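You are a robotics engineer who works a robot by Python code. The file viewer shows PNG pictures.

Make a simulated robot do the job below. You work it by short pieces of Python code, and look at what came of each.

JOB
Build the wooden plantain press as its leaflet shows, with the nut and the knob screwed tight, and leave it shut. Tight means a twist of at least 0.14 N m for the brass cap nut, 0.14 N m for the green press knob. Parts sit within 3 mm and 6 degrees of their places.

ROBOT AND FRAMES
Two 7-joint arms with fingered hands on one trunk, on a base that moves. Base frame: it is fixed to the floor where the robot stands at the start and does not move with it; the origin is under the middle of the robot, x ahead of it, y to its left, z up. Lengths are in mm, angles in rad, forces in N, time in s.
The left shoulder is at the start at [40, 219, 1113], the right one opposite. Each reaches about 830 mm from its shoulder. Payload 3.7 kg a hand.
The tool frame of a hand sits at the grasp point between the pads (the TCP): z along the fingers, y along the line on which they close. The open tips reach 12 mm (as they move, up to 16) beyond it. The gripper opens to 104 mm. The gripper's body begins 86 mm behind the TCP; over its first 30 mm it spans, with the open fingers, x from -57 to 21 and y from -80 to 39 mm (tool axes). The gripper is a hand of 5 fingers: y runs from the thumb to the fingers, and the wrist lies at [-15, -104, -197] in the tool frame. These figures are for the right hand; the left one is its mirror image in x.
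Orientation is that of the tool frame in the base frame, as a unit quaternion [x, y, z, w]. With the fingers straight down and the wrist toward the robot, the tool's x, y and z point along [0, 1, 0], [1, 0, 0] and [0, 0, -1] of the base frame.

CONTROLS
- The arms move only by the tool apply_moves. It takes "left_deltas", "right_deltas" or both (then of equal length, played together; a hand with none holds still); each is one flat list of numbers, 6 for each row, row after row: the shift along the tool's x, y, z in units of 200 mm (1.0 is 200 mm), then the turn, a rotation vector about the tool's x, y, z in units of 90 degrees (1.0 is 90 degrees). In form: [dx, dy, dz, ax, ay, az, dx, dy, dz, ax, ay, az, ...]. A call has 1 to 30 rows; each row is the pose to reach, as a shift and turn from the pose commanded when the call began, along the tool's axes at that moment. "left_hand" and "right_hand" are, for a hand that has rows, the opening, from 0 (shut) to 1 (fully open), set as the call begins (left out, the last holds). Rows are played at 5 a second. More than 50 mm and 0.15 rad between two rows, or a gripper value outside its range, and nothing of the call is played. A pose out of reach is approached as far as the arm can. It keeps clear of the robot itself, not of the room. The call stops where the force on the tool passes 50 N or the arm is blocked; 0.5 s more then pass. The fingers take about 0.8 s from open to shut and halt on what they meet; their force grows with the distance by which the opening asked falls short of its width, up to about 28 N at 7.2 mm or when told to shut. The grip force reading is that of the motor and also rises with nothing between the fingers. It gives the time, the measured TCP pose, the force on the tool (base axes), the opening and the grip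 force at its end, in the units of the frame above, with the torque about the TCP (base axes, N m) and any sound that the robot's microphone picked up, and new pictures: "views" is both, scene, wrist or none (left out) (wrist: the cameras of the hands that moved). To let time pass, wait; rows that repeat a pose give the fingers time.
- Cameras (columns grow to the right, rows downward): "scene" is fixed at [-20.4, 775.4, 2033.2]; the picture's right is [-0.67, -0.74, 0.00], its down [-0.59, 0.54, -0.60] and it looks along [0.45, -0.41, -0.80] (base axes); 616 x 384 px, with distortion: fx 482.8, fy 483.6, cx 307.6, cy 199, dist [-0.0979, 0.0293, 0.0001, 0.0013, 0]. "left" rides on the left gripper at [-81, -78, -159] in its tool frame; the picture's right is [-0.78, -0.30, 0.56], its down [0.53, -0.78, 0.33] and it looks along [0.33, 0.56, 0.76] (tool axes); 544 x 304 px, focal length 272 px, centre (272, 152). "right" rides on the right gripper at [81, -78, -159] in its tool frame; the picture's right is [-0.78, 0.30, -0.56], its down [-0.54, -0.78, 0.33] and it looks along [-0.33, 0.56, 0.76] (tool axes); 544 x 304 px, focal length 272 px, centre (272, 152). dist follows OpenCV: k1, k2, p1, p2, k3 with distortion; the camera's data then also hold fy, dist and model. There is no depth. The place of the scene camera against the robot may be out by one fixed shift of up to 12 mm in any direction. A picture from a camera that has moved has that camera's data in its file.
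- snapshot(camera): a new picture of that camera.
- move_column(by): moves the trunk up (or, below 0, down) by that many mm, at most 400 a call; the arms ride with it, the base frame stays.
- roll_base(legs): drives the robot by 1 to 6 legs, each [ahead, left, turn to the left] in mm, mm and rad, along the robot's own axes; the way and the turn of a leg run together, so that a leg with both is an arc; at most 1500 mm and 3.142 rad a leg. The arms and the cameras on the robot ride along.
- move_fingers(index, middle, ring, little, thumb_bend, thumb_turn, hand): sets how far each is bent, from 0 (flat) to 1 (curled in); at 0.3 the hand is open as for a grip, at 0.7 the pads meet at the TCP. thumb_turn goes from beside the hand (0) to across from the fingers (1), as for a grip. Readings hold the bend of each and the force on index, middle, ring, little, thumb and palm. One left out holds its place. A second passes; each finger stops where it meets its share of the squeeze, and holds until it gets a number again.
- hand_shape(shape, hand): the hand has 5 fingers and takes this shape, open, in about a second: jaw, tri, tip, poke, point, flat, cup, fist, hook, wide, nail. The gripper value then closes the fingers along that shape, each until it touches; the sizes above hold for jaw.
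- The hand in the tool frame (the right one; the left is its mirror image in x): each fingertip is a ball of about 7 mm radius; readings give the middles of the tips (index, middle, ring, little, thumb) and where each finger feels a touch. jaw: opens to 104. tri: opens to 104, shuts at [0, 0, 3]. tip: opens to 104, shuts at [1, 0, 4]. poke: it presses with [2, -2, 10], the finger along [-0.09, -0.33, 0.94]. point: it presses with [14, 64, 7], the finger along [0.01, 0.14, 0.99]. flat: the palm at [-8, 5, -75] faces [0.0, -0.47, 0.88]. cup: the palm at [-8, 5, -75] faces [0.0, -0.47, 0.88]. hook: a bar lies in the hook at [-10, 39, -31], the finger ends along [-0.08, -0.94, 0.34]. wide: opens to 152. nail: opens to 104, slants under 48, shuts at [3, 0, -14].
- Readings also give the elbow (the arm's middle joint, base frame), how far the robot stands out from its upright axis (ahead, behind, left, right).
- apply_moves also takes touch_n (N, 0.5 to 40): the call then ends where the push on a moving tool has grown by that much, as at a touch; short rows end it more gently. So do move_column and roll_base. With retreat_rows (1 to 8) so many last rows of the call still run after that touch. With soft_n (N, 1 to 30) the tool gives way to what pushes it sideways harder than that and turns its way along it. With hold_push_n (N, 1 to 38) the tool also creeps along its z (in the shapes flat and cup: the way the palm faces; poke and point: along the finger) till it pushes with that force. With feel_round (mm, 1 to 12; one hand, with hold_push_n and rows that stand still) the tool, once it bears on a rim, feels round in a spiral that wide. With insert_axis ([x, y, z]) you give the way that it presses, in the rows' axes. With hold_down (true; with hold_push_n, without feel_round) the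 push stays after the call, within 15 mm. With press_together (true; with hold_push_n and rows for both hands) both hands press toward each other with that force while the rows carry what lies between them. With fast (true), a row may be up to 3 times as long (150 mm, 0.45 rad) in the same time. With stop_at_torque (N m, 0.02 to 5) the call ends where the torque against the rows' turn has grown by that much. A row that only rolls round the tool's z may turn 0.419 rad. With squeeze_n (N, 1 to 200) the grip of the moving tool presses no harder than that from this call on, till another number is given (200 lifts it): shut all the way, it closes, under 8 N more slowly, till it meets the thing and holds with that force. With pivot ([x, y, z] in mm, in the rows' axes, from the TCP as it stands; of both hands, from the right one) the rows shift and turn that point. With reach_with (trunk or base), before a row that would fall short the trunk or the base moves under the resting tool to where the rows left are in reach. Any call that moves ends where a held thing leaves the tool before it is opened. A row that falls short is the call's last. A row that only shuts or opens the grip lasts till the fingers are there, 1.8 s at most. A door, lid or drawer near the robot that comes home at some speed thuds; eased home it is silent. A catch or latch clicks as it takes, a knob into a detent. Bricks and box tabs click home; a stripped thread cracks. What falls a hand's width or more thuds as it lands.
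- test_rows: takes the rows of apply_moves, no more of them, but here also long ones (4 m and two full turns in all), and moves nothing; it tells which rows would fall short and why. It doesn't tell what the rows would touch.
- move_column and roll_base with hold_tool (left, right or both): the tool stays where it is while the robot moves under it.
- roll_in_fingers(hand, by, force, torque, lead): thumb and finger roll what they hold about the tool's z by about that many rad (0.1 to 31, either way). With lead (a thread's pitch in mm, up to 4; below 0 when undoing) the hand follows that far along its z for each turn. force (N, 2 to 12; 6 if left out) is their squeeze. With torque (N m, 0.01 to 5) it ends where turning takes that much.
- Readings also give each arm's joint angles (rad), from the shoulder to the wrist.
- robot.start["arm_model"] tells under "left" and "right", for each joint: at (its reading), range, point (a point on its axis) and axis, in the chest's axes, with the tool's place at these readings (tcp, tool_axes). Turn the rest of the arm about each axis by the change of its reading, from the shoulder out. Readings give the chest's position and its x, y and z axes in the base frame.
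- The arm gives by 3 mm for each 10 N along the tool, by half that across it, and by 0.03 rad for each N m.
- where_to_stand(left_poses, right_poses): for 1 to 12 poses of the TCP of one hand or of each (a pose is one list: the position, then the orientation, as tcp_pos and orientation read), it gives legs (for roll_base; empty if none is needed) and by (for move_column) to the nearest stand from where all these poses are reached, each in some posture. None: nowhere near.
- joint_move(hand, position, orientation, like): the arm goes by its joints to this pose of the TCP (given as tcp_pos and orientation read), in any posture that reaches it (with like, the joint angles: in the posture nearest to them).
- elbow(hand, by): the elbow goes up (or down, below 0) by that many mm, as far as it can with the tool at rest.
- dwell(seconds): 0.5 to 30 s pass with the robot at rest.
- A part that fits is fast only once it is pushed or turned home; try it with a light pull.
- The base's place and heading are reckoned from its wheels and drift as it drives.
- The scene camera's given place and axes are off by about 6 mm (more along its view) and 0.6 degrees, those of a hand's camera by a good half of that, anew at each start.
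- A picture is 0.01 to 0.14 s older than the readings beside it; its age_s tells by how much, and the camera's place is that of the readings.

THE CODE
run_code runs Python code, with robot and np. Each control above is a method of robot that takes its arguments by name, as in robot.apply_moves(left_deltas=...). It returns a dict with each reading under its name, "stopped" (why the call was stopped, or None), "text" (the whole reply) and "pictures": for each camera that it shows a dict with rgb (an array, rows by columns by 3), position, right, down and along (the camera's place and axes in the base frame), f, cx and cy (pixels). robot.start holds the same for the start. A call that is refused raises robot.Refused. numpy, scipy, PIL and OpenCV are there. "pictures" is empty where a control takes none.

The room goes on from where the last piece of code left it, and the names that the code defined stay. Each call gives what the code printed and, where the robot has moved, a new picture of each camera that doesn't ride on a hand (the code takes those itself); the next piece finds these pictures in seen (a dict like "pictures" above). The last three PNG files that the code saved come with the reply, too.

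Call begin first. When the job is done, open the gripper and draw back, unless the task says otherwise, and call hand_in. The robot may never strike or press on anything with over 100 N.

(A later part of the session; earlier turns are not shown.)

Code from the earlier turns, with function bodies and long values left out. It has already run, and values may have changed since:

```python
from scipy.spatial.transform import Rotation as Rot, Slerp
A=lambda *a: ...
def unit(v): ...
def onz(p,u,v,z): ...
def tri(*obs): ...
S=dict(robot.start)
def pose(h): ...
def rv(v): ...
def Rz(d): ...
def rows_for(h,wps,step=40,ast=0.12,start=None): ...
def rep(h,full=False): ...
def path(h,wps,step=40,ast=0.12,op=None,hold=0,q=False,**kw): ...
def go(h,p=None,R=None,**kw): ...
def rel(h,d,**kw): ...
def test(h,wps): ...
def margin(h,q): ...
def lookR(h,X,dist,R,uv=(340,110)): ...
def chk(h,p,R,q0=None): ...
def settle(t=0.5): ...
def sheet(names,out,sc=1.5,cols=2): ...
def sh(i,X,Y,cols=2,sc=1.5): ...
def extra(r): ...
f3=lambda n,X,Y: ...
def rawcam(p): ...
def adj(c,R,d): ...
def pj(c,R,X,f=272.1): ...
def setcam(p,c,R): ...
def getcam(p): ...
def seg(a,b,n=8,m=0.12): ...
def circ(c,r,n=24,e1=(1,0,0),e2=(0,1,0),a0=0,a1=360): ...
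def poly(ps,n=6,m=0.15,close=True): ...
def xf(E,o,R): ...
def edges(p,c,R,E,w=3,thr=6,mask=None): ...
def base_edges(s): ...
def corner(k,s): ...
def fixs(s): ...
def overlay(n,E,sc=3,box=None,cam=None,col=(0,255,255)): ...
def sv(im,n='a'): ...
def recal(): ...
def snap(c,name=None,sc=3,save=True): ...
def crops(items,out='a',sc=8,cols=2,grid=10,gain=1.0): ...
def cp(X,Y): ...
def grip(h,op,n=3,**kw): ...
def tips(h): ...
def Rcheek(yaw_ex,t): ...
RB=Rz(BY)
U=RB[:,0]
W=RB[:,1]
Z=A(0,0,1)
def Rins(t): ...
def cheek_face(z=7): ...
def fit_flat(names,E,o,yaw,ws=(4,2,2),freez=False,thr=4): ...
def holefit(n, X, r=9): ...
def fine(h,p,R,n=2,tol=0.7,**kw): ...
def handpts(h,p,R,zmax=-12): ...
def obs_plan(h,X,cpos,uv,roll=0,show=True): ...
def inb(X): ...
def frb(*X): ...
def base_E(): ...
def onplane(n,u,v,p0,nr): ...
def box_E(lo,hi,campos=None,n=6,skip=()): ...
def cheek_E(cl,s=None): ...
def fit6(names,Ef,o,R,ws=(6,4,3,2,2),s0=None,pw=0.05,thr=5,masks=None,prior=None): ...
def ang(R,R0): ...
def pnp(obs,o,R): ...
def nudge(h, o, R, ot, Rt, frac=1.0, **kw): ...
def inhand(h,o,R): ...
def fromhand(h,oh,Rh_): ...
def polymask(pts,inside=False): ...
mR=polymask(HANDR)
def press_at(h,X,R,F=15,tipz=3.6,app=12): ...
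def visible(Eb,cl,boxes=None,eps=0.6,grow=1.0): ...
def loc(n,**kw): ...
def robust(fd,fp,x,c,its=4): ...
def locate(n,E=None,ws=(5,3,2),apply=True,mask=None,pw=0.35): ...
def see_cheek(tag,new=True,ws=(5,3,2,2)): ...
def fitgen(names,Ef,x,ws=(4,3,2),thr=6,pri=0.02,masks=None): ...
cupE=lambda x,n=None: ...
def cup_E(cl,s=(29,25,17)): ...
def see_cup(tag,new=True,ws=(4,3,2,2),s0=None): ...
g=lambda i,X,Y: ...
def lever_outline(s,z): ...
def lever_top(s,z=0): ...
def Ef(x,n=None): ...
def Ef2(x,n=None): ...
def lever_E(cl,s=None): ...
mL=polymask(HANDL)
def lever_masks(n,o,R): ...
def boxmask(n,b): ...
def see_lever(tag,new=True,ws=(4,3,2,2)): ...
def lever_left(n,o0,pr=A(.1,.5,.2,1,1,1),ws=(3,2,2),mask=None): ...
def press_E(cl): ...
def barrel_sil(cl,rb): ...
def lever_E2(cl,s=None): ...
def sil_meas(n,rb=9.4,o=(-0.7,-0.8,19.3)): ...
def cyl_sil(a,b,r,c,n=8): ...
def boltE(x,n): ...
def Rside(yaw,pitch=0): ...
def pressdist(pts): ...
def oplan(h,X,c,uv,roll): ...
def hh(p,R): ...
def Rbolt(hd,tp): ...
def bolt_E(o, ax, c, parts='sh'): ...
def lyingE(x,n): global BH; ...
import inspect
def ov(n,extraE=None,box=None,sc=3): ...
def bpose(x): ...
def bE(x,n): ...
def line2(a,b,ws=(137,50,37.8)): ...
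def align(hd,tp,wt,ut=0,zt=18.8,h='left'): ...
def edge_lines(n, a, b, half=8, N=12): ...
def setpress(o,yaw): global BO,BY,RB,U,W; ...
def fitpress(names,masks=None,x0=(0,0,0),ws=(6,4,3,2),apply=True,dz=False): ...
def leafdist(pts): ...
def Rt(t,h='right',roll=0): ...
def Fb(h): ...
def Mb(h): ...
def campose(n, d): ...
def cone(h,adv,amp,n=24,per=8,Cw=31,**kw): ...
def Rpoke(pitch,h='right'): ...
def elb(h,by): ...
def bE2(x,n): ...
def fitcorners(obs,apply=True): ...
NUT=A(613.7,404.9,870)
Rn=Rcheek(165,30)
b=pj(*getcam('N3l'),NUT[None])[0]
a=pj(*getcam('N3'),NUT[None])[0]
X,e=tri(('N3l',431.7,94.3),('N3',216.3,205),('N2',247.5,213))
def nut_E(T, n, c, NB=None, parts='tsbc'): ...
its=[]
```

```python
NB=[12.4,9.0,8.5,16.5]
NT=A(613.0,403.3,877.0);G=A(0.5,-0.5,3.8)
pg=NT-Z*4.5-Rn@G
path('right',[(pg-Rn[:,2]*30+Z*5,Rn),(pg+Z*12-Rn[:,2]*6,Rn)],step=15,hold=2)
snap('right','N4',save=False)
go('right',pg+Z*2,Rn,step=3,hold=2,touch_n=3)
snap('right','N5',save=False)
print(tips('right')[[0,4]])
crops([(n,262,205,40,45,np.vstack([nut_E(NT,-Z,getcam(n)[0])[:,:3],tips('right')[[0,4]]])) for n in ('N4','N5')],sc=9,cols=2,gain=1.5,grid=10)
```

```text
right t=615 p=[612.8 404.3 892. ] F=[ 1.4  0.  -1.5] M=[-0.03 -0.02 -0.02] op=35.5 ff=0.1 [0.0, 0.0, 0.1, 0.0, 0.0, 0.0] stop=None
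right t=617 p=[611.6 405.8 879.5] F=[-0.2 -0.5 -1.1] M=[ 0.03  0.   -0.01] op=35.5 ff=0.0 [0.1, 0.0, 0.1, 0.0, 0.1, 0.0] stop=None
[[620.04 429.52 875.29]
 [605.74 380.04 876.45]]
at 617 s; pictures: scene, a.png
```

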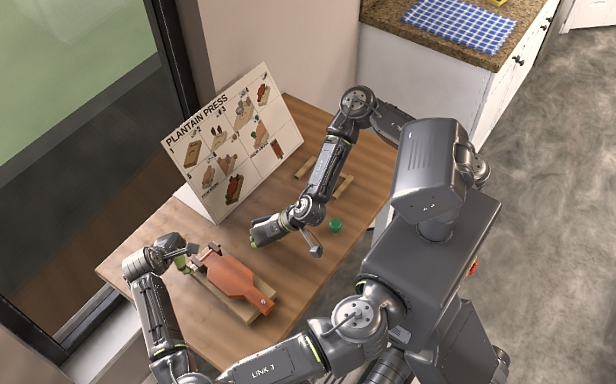

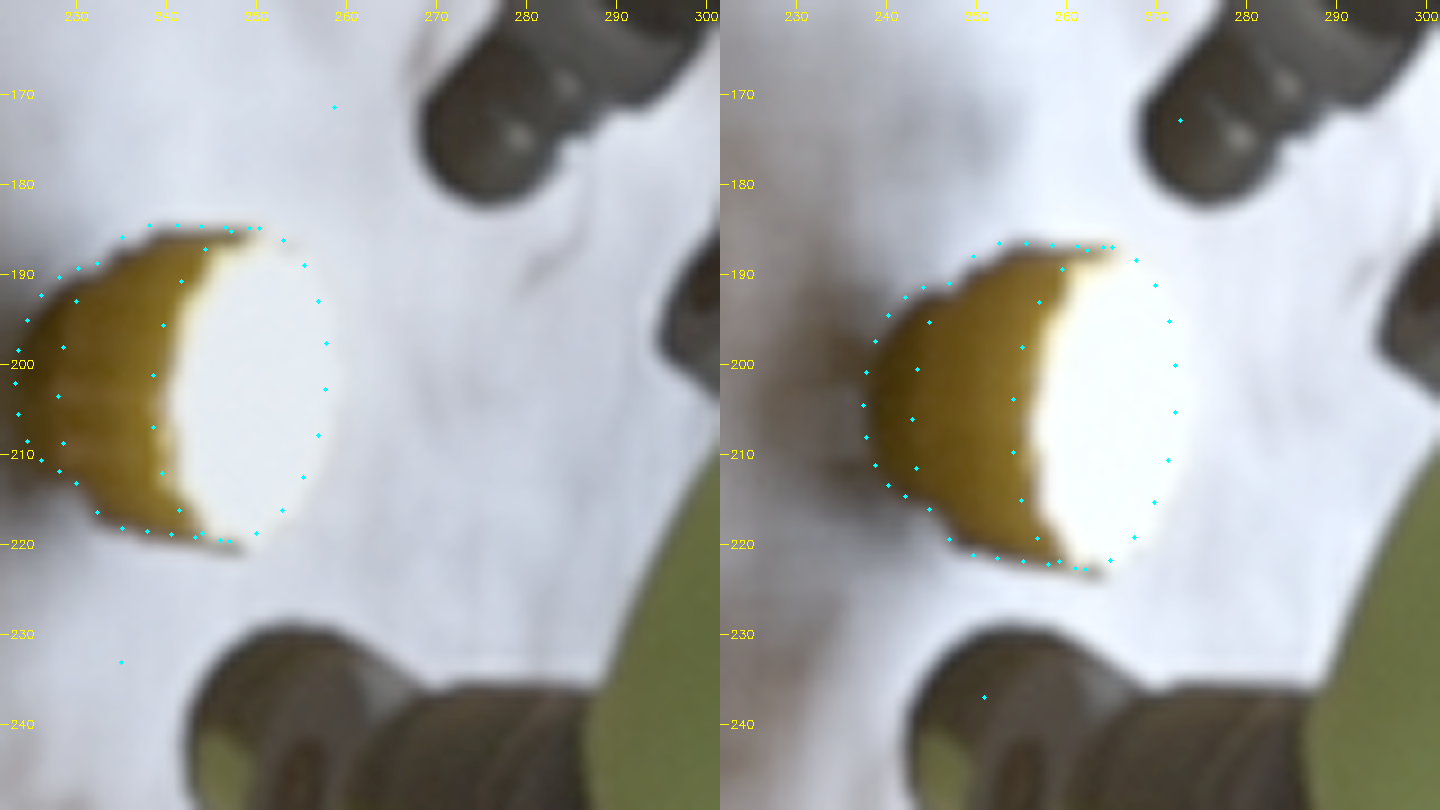

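```python
p1=pose('right')[0]
r=rel('right',-Z*11,step=0.5,touch_n=2)
print(tips('right')[[0,4]],S['right_fingertips'])
snap('right','N6',save=False)
rel('right',Z*3.7,step=1,hold=2)
snap('right','N7',save=False);print(tips('right')[[0,4]])
crops([(n,262,205,40,45,np.vstack([nut_E(NT,-Z,getcam(n)[0])[:,:3],tips('right')[[0,4]]])) for n in ('N6','N7')],sc=9,cols=2,gain=1.5,grid=10)
```

```text
>> stopped in row 18 (right hand): the force on the tool changed by as much as was asked; the commanded pose now lies on the row's line, as far along as the tool got
right t=621 p=[610.8 404.7 872.9] F=[-0.1  0.4  0.2] M=[-0.02 -0.03 -0.01] op=35.9 ff=0.0 [0.5, 0.0, 0.0, 0.0, 0.0, 0.0] stop=stopped in row 18 (right hand): the force on the tool changed by as much as was asked; the commanded pose now lies on the row's line, as far along as the tool got
[[618.77 428.23 869.38]
 [605.28 378.42 871.04]] [[0.5, 24.8, 3.8], [-8.0, -3.6, -47.2], [-25.3, -7.6, -55.3], [-36.4, -7.7, -62.8], [-0.5, -26.8, 2.4]]
right t=622 p=[611.8 404.9 875.4] F=[-0.2 -0.2  0.1] M=[-0.01 -0.03  0.02] op=35.8 ff=0.0 [0.0, 0.1, 0.0, 0.1, 0.0, 0.0] stop=None
[[619.77 428.42 871.82]
 [606.27 378.62 873.6 ]]
at 622 s; pictures: scene, a.png
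```

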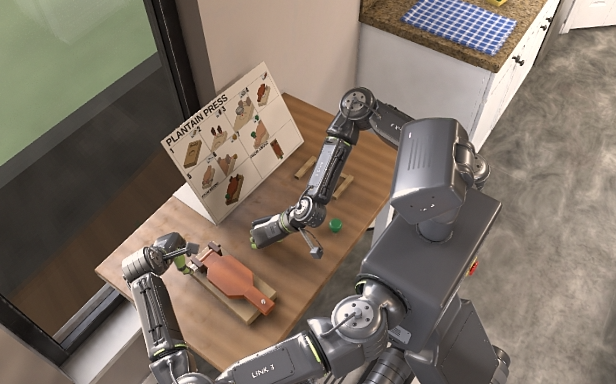

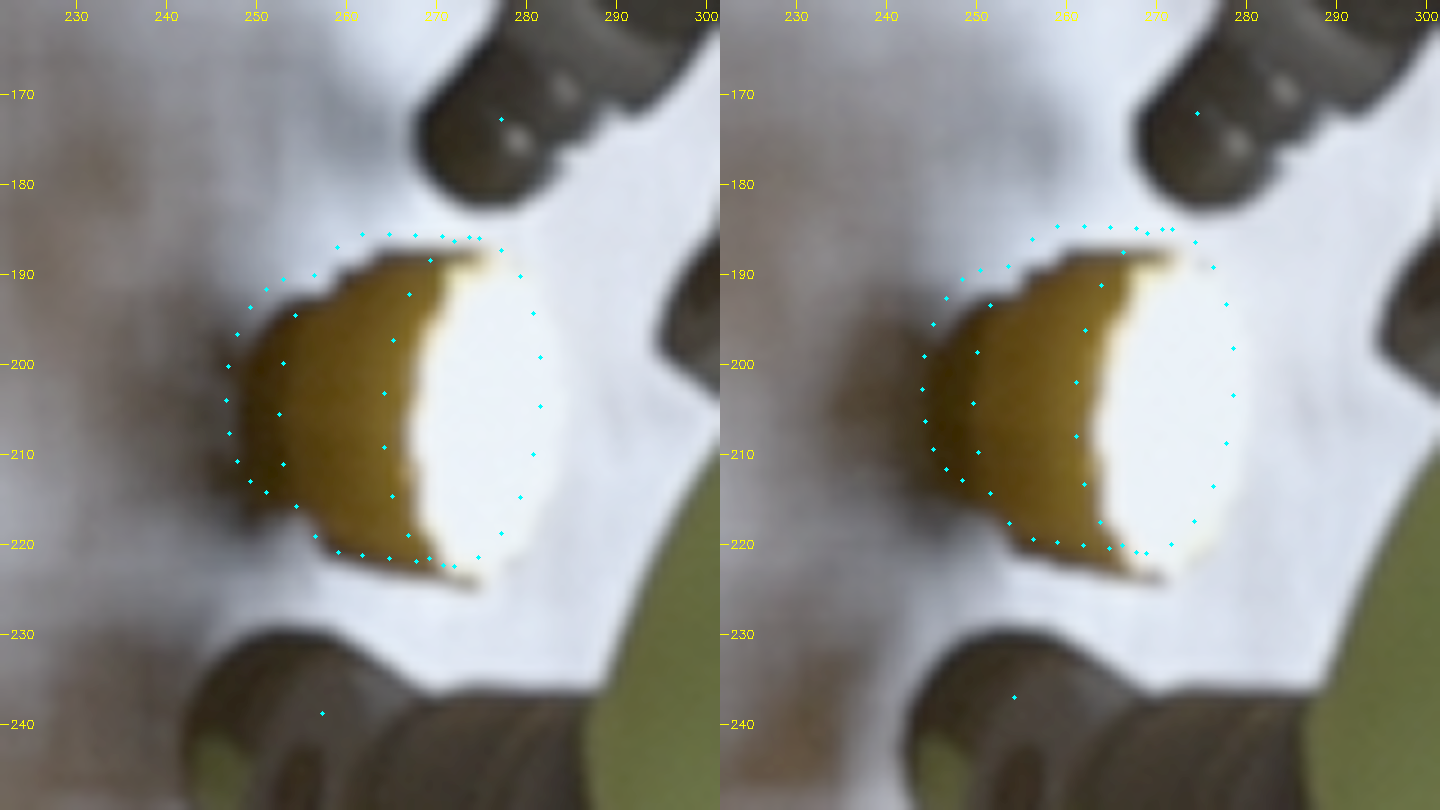

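```python
grip('right',0,6,squeeze_n=7);rep('right');print(S['right_fingertips'])
grip('right',0,3,squeeze_n=11);rep('right');print(S['right_fingertips'])
snap('right','N8',save=False)
rel('right',Z*15,step=4,hold=2);print(S['right_fingertips'])
snap('right','N9',save=False)
crops([(n,262,205,40,45) for n in ('N8','N9')],sc=9,cols=2,gain=1.5,grid=10)
```

```text
right t=624 p=[611.8 404.8 875.4] F=[ 1.1  0.2 -1.5] M=[ 0.    0.01 -0.01] op=18.3 ff=7.0 [7.0, 0.0, 0.0, 0.0, 7.0, 0.1] stop=None
[[0.9, 15.4, 4.5], [-7.2, -3.6, -57.9], [-25.2, -5.6, -64.1], [-36.2, -7.0, -69.6], [-0.2, -20.1, 2.8]]
right t=625 p=[611.9 404.9 875.7] F=[ 0.1  0.4 -0.3] M=[0.01 0.01 0.  ] op=17.6 ff=10.8 [10.4, 0.1, 0.1, 0.1, 10.6, 0.0] stop=None
[[1.2, 14.8, 3.9], [-7.8, -2.3, -59.7], [-24.8, -3.5, -65.1], [-36.9, -5.5, -69.9], [0.5, -18.7, 2.9]]
right t=626 p=[611.6 406.2 890.5] F=[-0.3  0.5 -0.2] M=[-0.03  0.   -0.03] op=17.5 ff=11.0 [10.4, 0.1, 0.1, 0.0, 10.4, 0.0] stop=None
[[1.2, 14.8, 3.9], [-7.8, -2.3, -59.7], [-24.8, -3.5, -65.1], [-36.9, -5.5, -69.9], [0.5, -18.7, 2.9]]
at 626 s; pictures: scene, a.png
```

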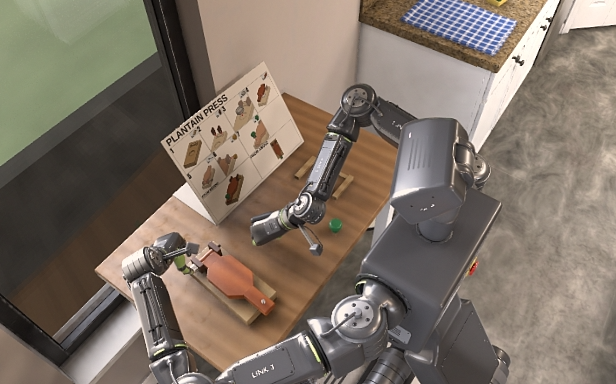

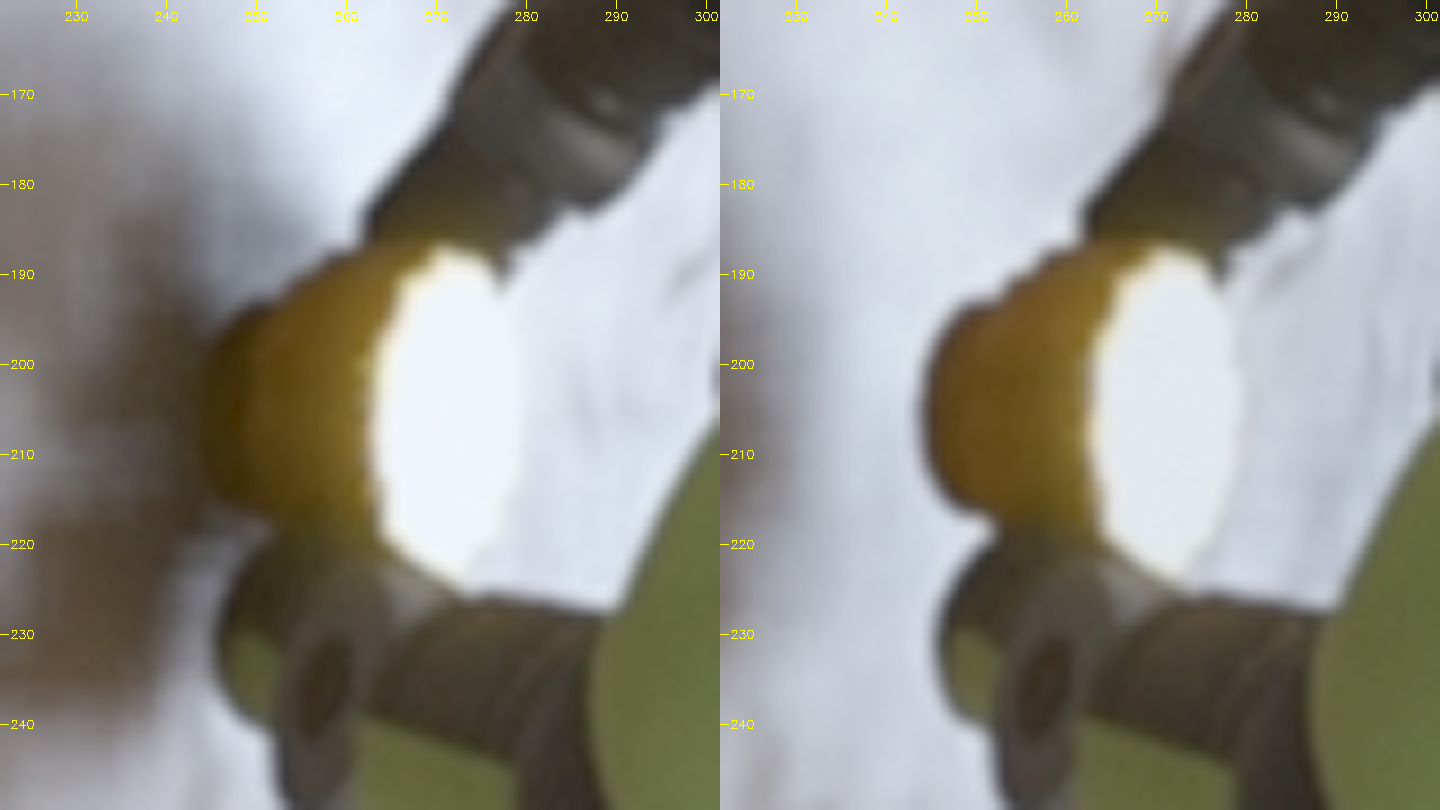

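```python
RL=Rt(20,'left');GL=A(0,-0.8,3.4)
path('left',[(frb(0,70,75)-RL@GL,RL),(frb(0,56,45)-RL@GL,RL)],step=15,hold=2);rep('left',True)
snap('left','M1',save=False);dL_=loc('M1',mask=mL)
print(inb(tips('left'))[[0,4]]-dL_)
sv(ov('M1',np.vstack([tips('left')[[0,4]]-RB@dL_,bolt_E(frb(0,44.8,18.8),-W,getcam('M1')[0],'he')[:,:3]])),'a')
```

```text
left t=629 p=[649.7 623.4 938. ] F=[-0.1 -1.  -0.2] M=[-0.05  0.01  0.  ] op=33.2 ff=0.2 [0.0, 0.0, 0.0, 0.0, 0.1, 0.1] stop=None
left t=629 p=[649.7 623.4 938. ] F=[-0.1 -1.  -0.2] M=[-0.05  0.01  0.  ] op=33.2 ff=0.2 [0.0, 0.0, 0.0, 0.0, 0.1, 0.1] stop=None
  R cols [[-0.111, 0.933, -0.342], [0.993, 0.117, -0.002], [0.038, -0.34, -0.94]] 
  q [1.274, 1.105, -1.433, 1.759, 1.283, -0.757, 0.744] elb [262.1, 797.0, 1152.7] 
  tips [[0.2, 23.3, 4.6], [9.1, -3.7, -46.1], [25.5, -6.7, -55.9], [36.5, -8.6, -62.7], [0.4, -25.0, 2.0]]
locate M1 [ 0.17  1.03  0.57 -0.45 -1.2  -1.31] med 0.24 inl 94/126 origin shift [ 0.22 -0.99  1.04]
[[ 24.39  55.68  43.18]
 [-23.9   57.03  45.66]]
at 629 s; pictures: scene, a.png
```

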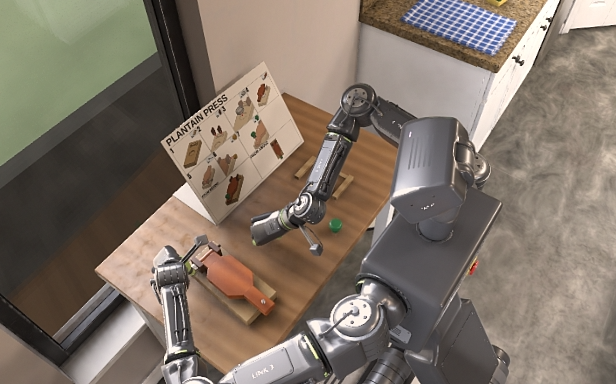

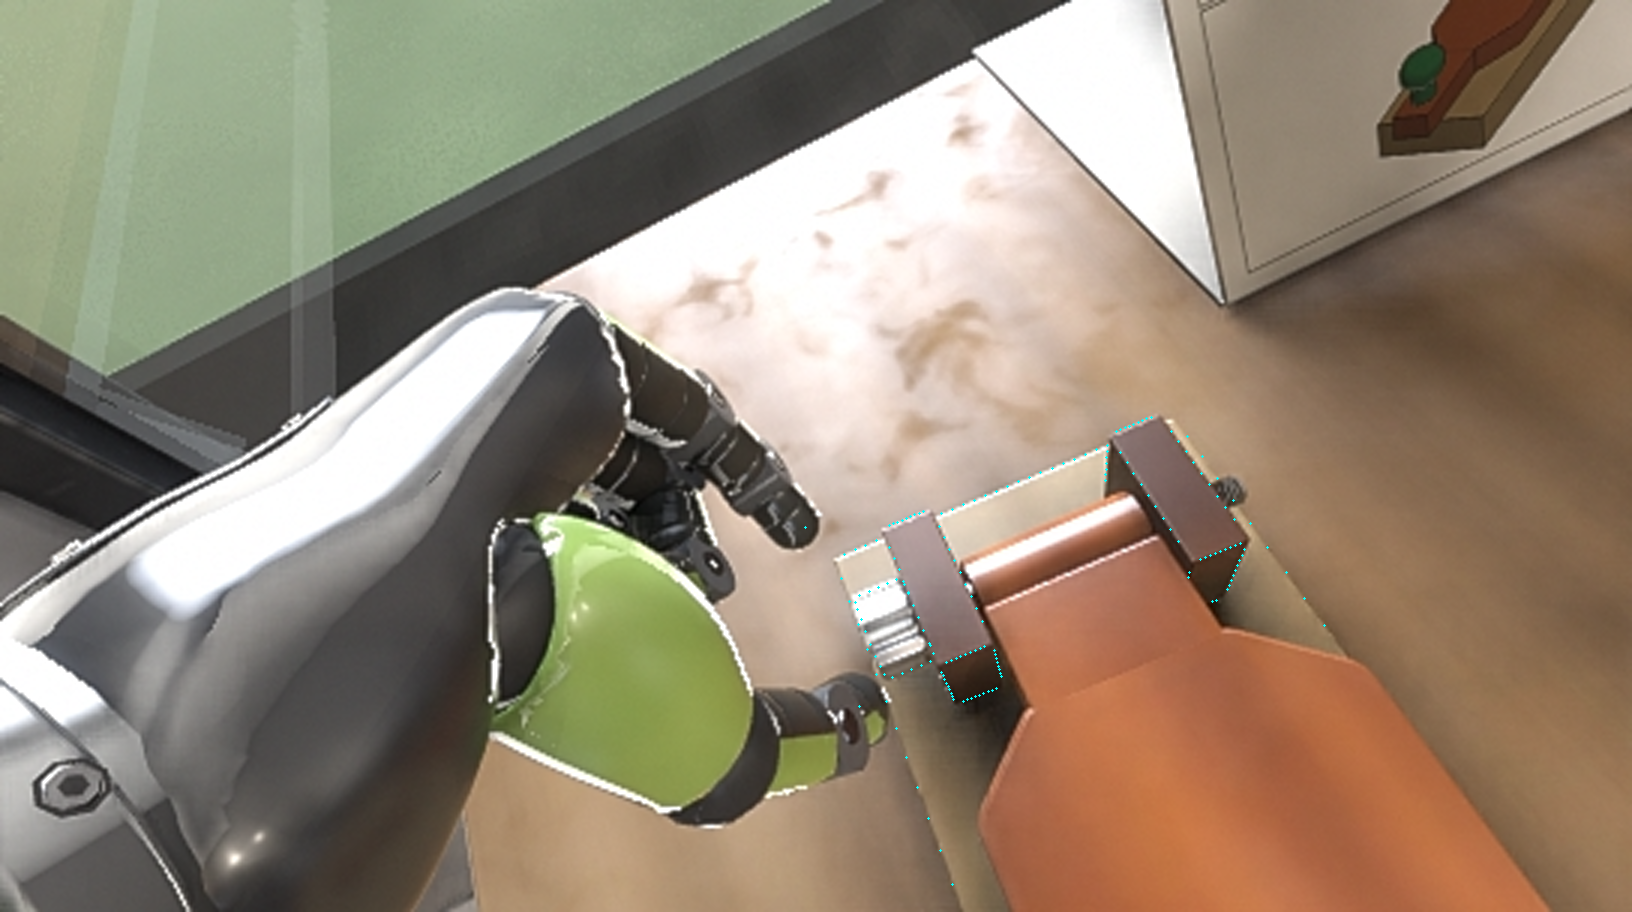

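```python
cur=(inb(tips('left'))[[0,4]]-dL_).mean(0)+A(0,1.7,0)
rel('left',RB@(A(0,52,30)-cur),step=5,q=True)
rel('left',RB@(A(0,-3.5,-11)),step=1.5,hold=2,touch_n=2)
snap('left','M2',save=False);dL_=loc('M2',mask=mL)
print(inb(tips('left'))[[0,4]]-dL_,Fb('left'))
crops([('M2',290,200,70,50,np.vstack([tips('left')[[0,4]]-RB@dL_,bolt_E(frb(0,44.8,18.8),-W,getcam('M2')[0],'he')[:,:3]]))],sc=10,cols=1,gain=1.3)
```

```text
left t=632 p=[650.9 614.2 912.8] F=[-0.1 -0.4 -0.7] M=[ 0.    0.02 -0.01] op=33.2 ff=0.1 [0.1, 0.0, 0.0, 0.0, 0.0, 0.1] stop=None
locate M2 [-0.71  0.9   0.71  0.05 -1.29 -1.71] med 0.27 inl 91/113 origin shift [-0.51 -1.6   0.69]
[[ 25.18  47.01  18.33]
 [-23.1   48.36  20.81]] [-0.1 -0.4 -0.7]
at 632 s; pictures: scene, a.png
```

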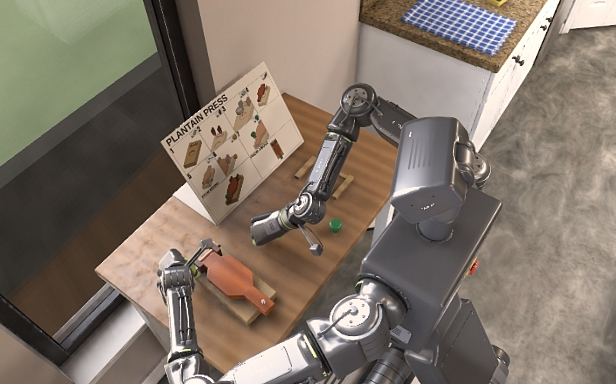

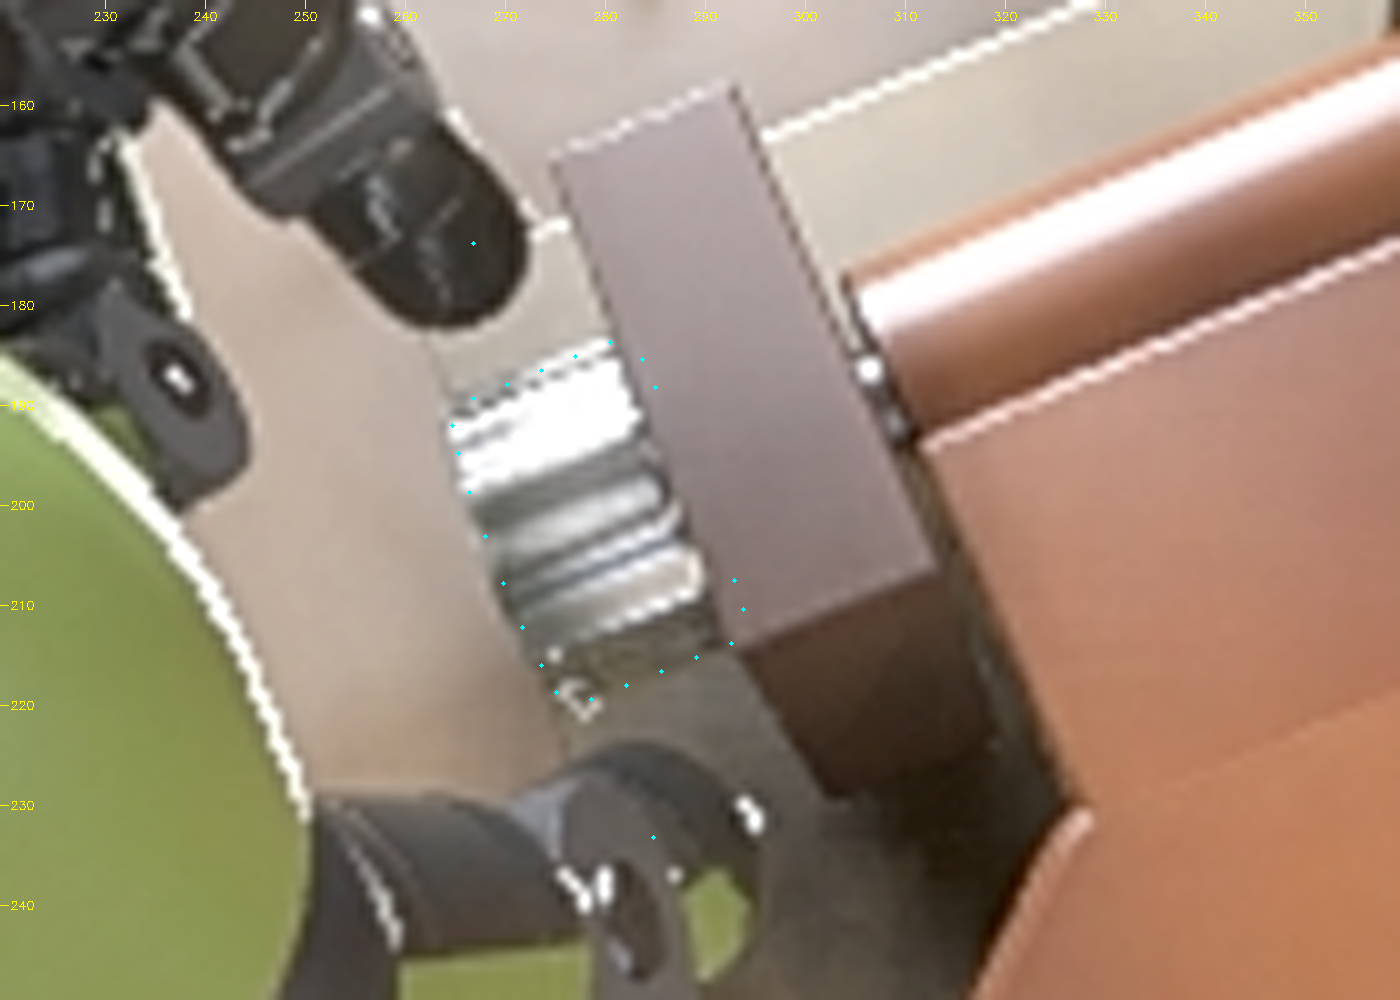

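```python
rel('left',RB@A(-0.7,-1.7,-0.7),step=1,hold=1,q=True)
grip('left',0,6,squeeze_n=7);print(S['left_fingertips'],Fb('left'))
grip('left',0,3,squeeze_n=16);rep('left');print(S['left_fingertips'],Fb('left'))
snap('left','M3',save=False);dL_=loc('M3',mask=mL)
print(inb(tips('left'))[[0,4]]-dL_,Fb('left'))
crops([('M3',340,190,110,60,np.vstack([tips('left')[[0,4]]-RB@dL_,bolt_E(frb(0,44.8,18.8),-W,getcam('M3')[0],'het')[:,:3]]))],sc=7,cols=1,gain=1.3)
```

```text
[[-0.7, 15.4, 4.2], [7.8, -3.6, -58.0], [25.4, -6.0, -64.4], [36.6, -7.0, -70.1], [-0.9, -17.4, 2.7]] [-0.1  1.4  1.1]
left t=636 p=[650.5 613.7 910. ] F=[-0.8  2.   0.5] M=[0.03 0.03 0.1 ] op=15.2 ff=15.7 [15.5, 0.0, 0.0, 0.1, 16.0, 0.1] stop=None
[[-3.6, 13.5, 4.5], [8.7, -2.2, -57.8], [25.8, -3.8, -65.1], [36.7, -4.9, -70.2], [-1.0, -17.7, 2.8]] [-0.5  2.1  0.5]
locate M3 [-2.5   1.27 -0.41 -0.8  -1.71 -3.36] med 0.20 inl 75/106 origin shift [ 0.06 -3.59 -0.38]
[[ 14.34  45.09  18.02]
 [-16.84  48.25  18.8 ]] [-0.5  2.1  0.5]
at 636 s; pictures: scene, a.png
```

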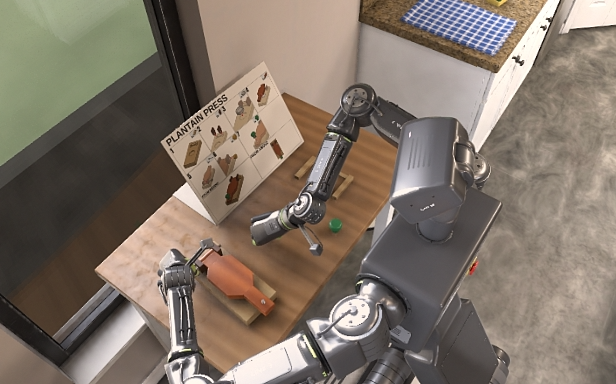

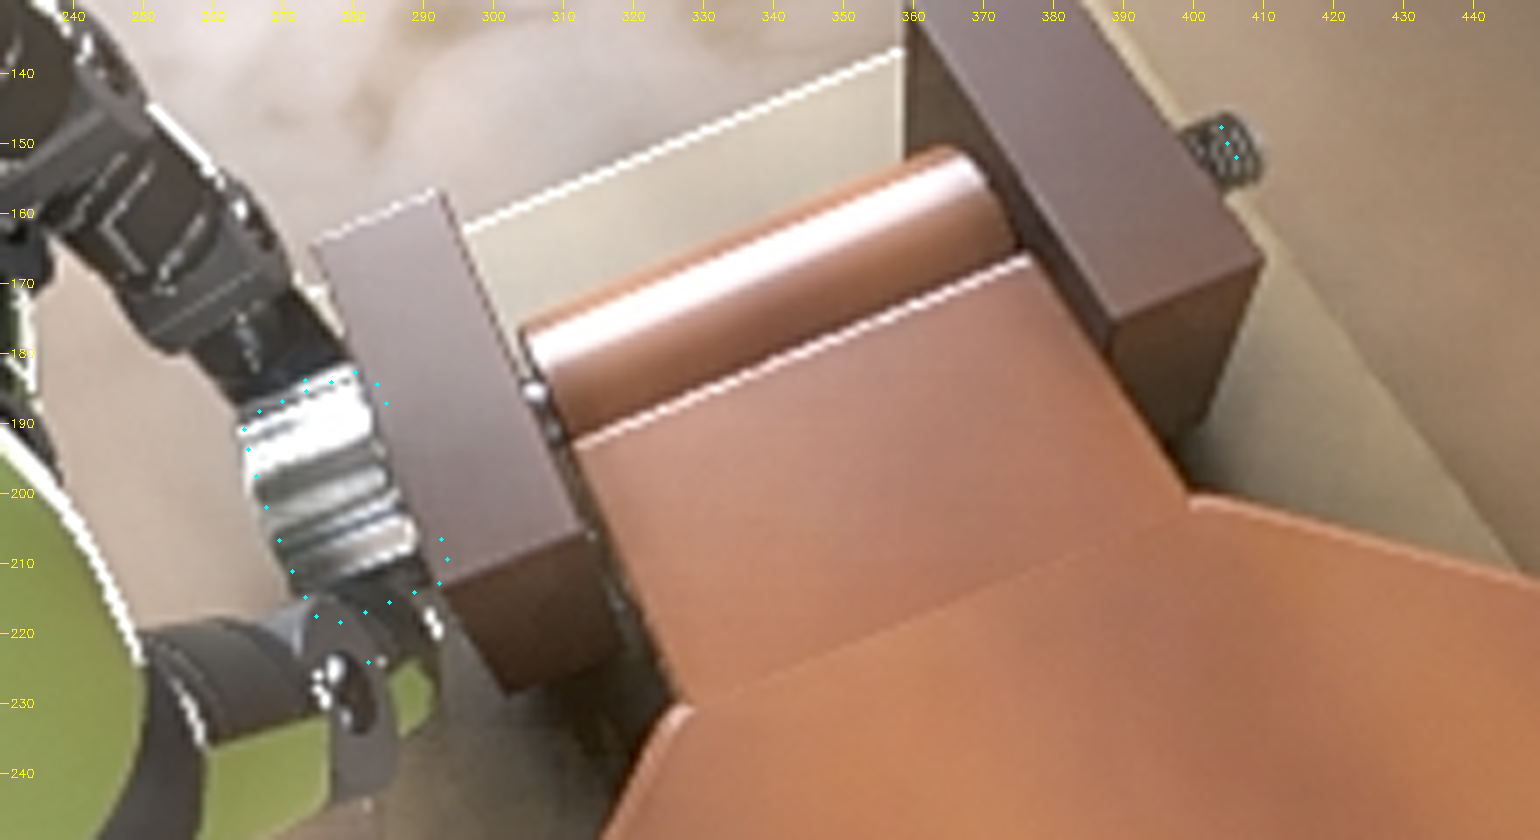

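```python
campose('M3',(-0.3,-1.4,0.8));fitpress(['M3'],{'M3':mL},(0,-2,0),ws=(3,2))
GN=A(0.8,-2,3.4);nT=A(0.5,0,0.866)
R6=Rt(60)
pA=frb(-40,-125,45)-R6@GN
Rm=Rn@rv(0.5*Rot.from_matrix(Rn.T@R6).as_rotvec())
wps=[(A(612,410,915),Rn),((A(612,410,925)+pA)/2,Rm),(pA,R6)]
for p_,R_ in rows_for('right',wps,100,0.4):
    hp=handpts('right',p_,R_);print(inb(p_).round(),'leaf %.0f press %.0f'%(leafdist(hp),pressdist(hp)),inb(hp[-1]).round(),inb(hp[-2]).round())
test('right',wps)
```

```text
fitgen [-0.17 -2.09 -2.7 ] med 0.18 inl 100/118
press [655.39 565.36 889.34] 6.1635972789616424
[ -60. -150.   26.] leaf 123 press 61 [-228. -169.  123.] [-177. -216.  204.]
[ -56. -146.   31.] leaf 115 press 62 [-210. -164.  149.] [-158. -236.  208.]
[ -53. -143.   36.] leaf 107 press 69 [-190. -167.  172.] [-143. -257.  205.]
[ -49. -139.   41.] leaf 100 press 66 [-168. -176.  190.] [-134. -277.  195.]
[ -45. -135.   43.] leaf 94 press 56 [-148. -190.  199.] [-131. -293.  176.]
[ -42. -132.   44.] leaf 89 press 49 [-130. -207.  201.] [-134. -303.  154.]
[ -38. -128.   46.] leaf 87 press 46 [-116. -226.  196.] [-142. -306.  132.]
every row is in reach
right fingertips at the last pose, as now bent (base frame): [[644.0, 439.0, 935.0], [634.0, 378.0, 959.0], [634.0, 365.0, 947.0], [633.0, 354.0, 939.0], [611.0, 434.0, 935.0]]
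at 636 s; pictures: scene
```

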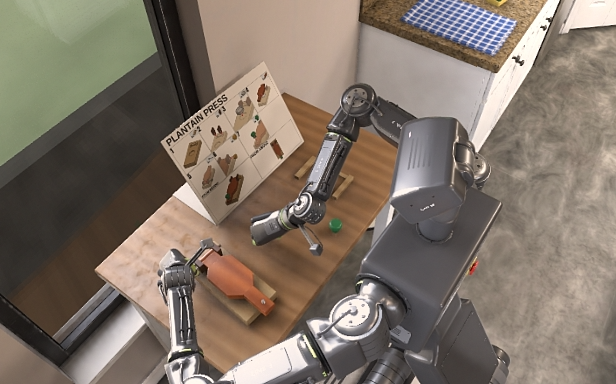

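```python
path('right',wps,step=10,ast=0.08,hold=1);rep('right',True)
if S['right_elbow'][2]<1030: elb('right',1060-S['right_elbow'][2])
go('right',frb(0,-85,22)-R6@GN,R6,step=8,hold=2);rep('right',True)
snap('right','M4r',save=False);snap('left','M4',save=False)
dR_=loc('M4r',mask=mR);dL_=loc('M4',mask=mL)
def nutnow(d):
    p,R=pose('right');return p+R@(GN-4.5*nT)-RB@d,R@nT
T,n_=nutnow(dR_);print(inb(T),RB.T@n_)
sv(ov('M4',nut_E(T,n_,getcam('M4')[0])),'a');sv(ov('M4r',nut_E(T,n_,getcam('M4r')[0])),'b')
```

```text
>> stopped in row 25 (left hand): the held thing left the tool; the commanded pose is now the measured one
right t=641 p=[626.8 431.  933.9] F=[ 0.1  0.6 -0.1] M=[-0.02  0.01 -0.01] op=17.4 ff=11.0 [10.6, 0.0, 0.0, 0.1, 10.7, 0.0] stop=stopped in row 25 (left hand): the held thing left the tool; the commanded pose is now the measured one
right t=641 p=[626.8 431.  933.9] F=[ 0.1  0.6 -0.1] M=[-0.02  0.01 -0.01] op=17.4 ff=11.0 [10.6, 0.0, 0.0, 0.1, 10.7, 0.0] stop=stopped in row 25 (left hand): the held thing left the tool; the commanded pose is now the measured one
  R cols [[-0.265, 0.625, 0.734], [0.957, 0.26, 0.124], [-0.114, 0.736, -0.668]] 
  q [1.009, 0.609, -1.429, 1.962, 0.293, -0.702, 1.89] elb [521.8, -47.8, 1055.7] 
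  tips [[1.4, 13.6, 3.8], [-7.8, -2.3, -59.7], [-24.8, -3.5, -65.1], [-36.9, -5.5, -69.9], [0.2, -18.2, 2.9]]
right t=644 p=[667.1 475.2 912.9] F=[ 1.   0.4 -0.3] M=[-0.02  0.02  0.05] op=17.6 ff=10.7 [10.7, 0.0, 0.0, 0.1, 10.7, 0.0] stop=None
right t=644 p=[667.1 475.2 912.9] F=[ 1.   0.4 -0.3] M=[-0.02  0.02  0.05] op=17.6 ff=10.7 [10.7, 0.0, 0.0, 0.1, 10.7, 0.0] stop=None
  R cols [[-0.058, 0.502, 0.863], [0.994, 0.111, 0.002], [-0.095, 0.857, -0.506]] 
  q [0.871, 0.438, -1.307, 1.698, 0.206, -0.585, 2.056] elb [507.2, -0.4, 1009.1] 
  tips [[1.4, 13.6, 3.8], [-7.8, -2.3, -59.7], [-24.8, -3.5, -65.1], [-36.9, -5.5, -69.9], [0.2, -18.2, 2.9]]
locate M4r [-0.26  0.26 -0.06 -0.19  1.25 -0.24] med 0.25 inl 31/44 origin shift [0.02 0.59 0.76]
locate M4 [ 3.33  0.59  1.14 -1.02  0.6  -4.38] med 0.44 inl 33/60 origin shift [1.12 3.53 2.14]
[ -0.04 -92.66  21.81] [-0.    1.   -0.01]
at 644 s; pictures: scene, a.png, b.png
```

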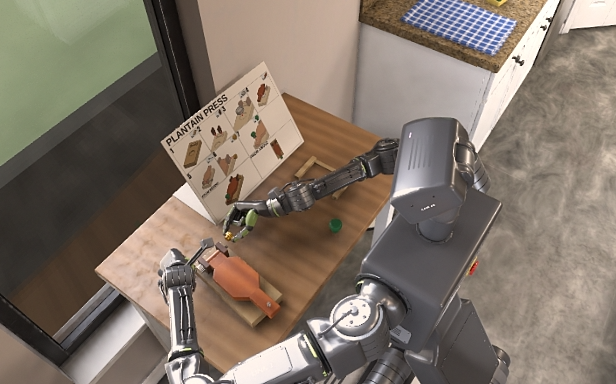

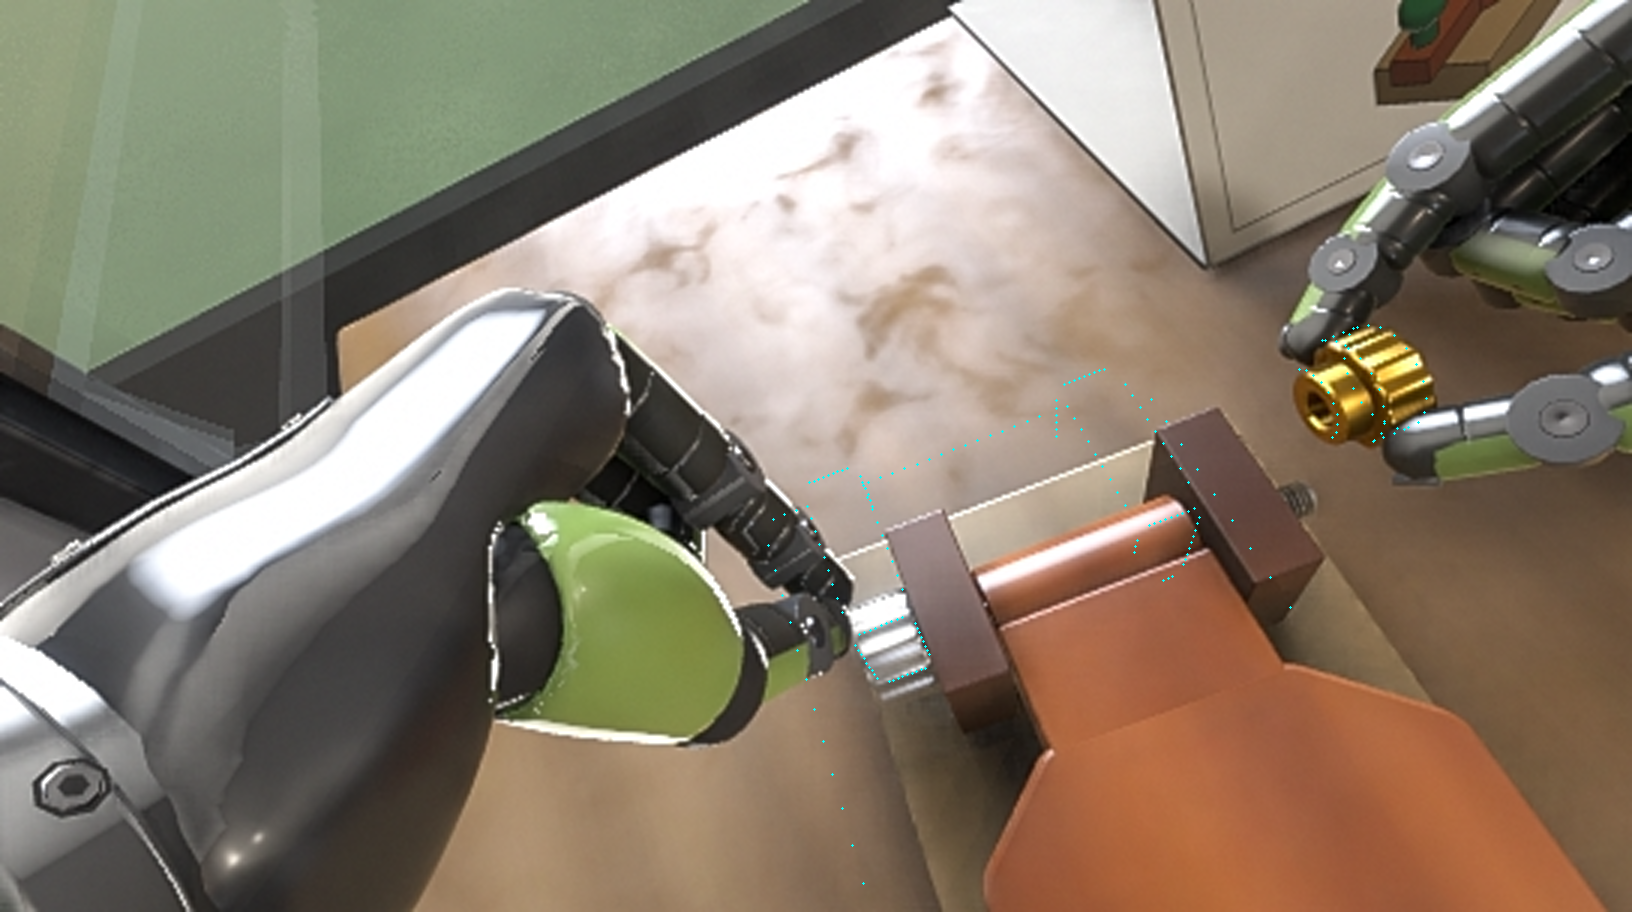

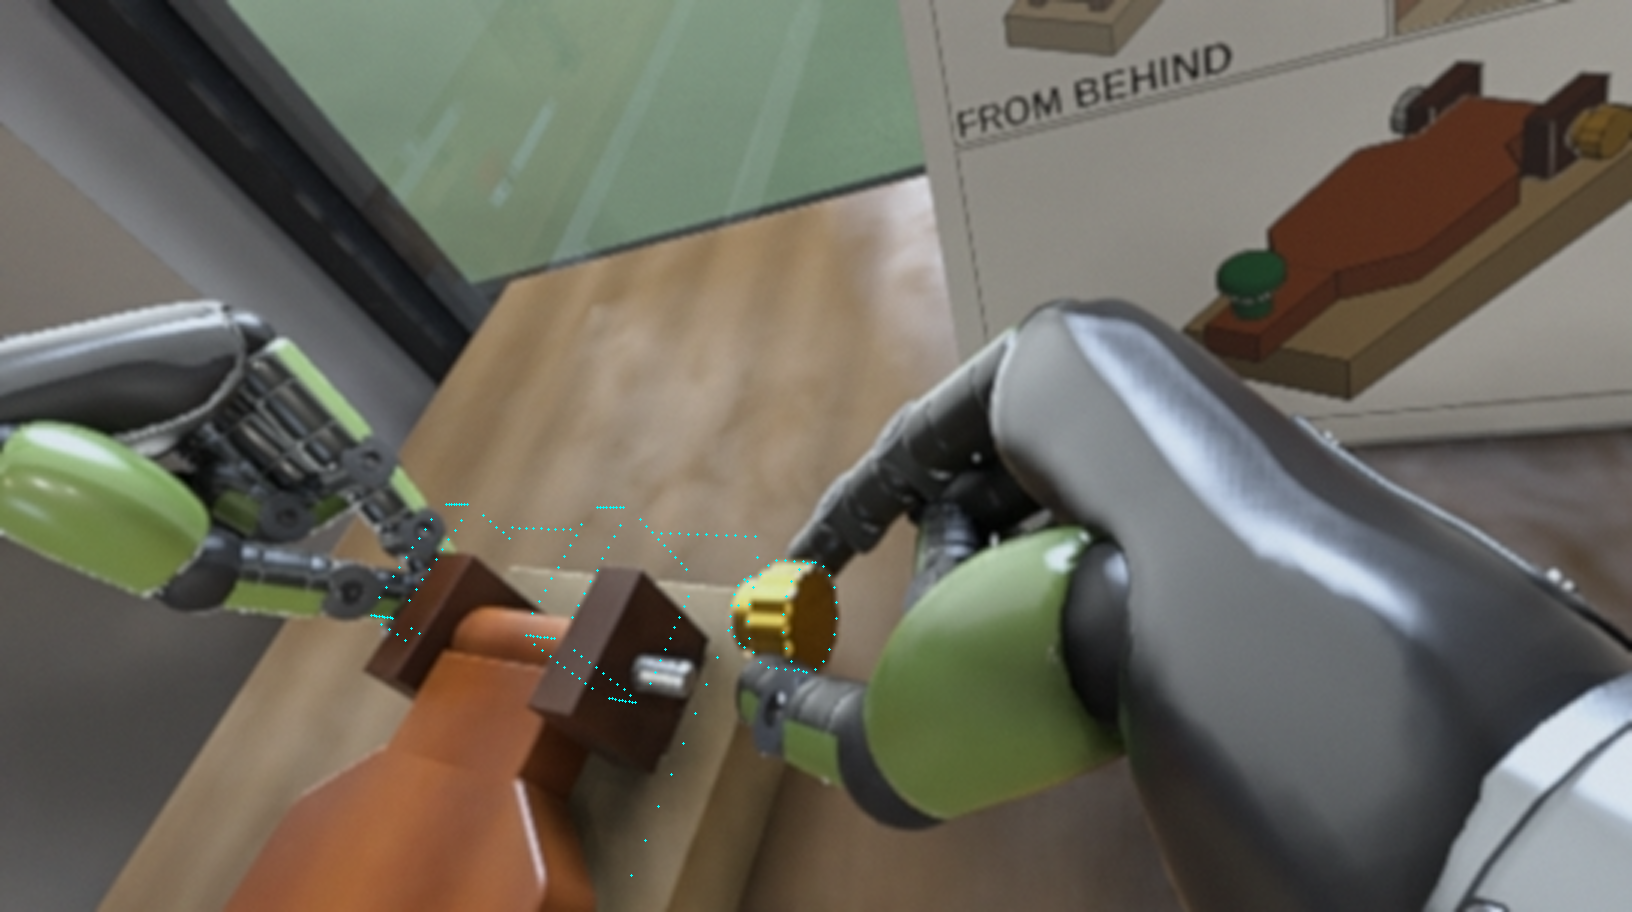

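```python
rep('left',True)
rel('right',-W*15-U*10+Z*8,step=8,hold=1)
rel('left',W*10+Z*12,step=6,hold=1,q=True)
grip('left',0.33,4);rep('left')
snap('right','M5r',save=False);snap('left','M5',save=False)
campose('M5',(-0.3,-1.4,0.8));campose('M5r',(-1,-0.3,-1))
sv(ov('M5'),'a');sv(ov('M5r'),'b')
```

```text
left t=644 p=[650.7 611.8 912.3] F=[ 0.1 -0.3 -0.6] M=[-0.01  0.04 -0.02] op=0.1 ff=16.0 [0.0, 0.0, 0.0, 0.0, 0.0, 0.0] stop=None
  R cols [[-0.119, 0.931, -0.344], [0.992, 0.126, -0.001], [0.043, -0.342, -0.939]] 
  q [1.241, 1.077, -1.466, 1.756, 1.203, -0.709, 0.812] elb [268.0, 795.0, 1144.3] 
  tips [[-3.2, 2.9, 4.2], [9.0, -2.6, -57.8], [25.8, -5.2, -66.2], [37.4, -5.9, -69.8], [2.0, -5.1, 1.8]]
right t=645 p=[657.4 461.1 920.6] F=[ 0.5 -0.8 -0.7] M=[0.   0.01 0.  ] op=17.6 ff=10.9 [10.7, 0.1, 0.0, 0.0, 10.7, 0.1] stop=None
left t=648 p=[650.  623.1 924.9] F=[-0.7  0.6 -0.3] M=[-0.02  0.02  0.  ] op=34.2 ff=0.1 [0.1, 0.0, 0.0, 0.0, 0.1, 0.1] stop=None
at 648 s; pictures: scene, a.png, b.png
```

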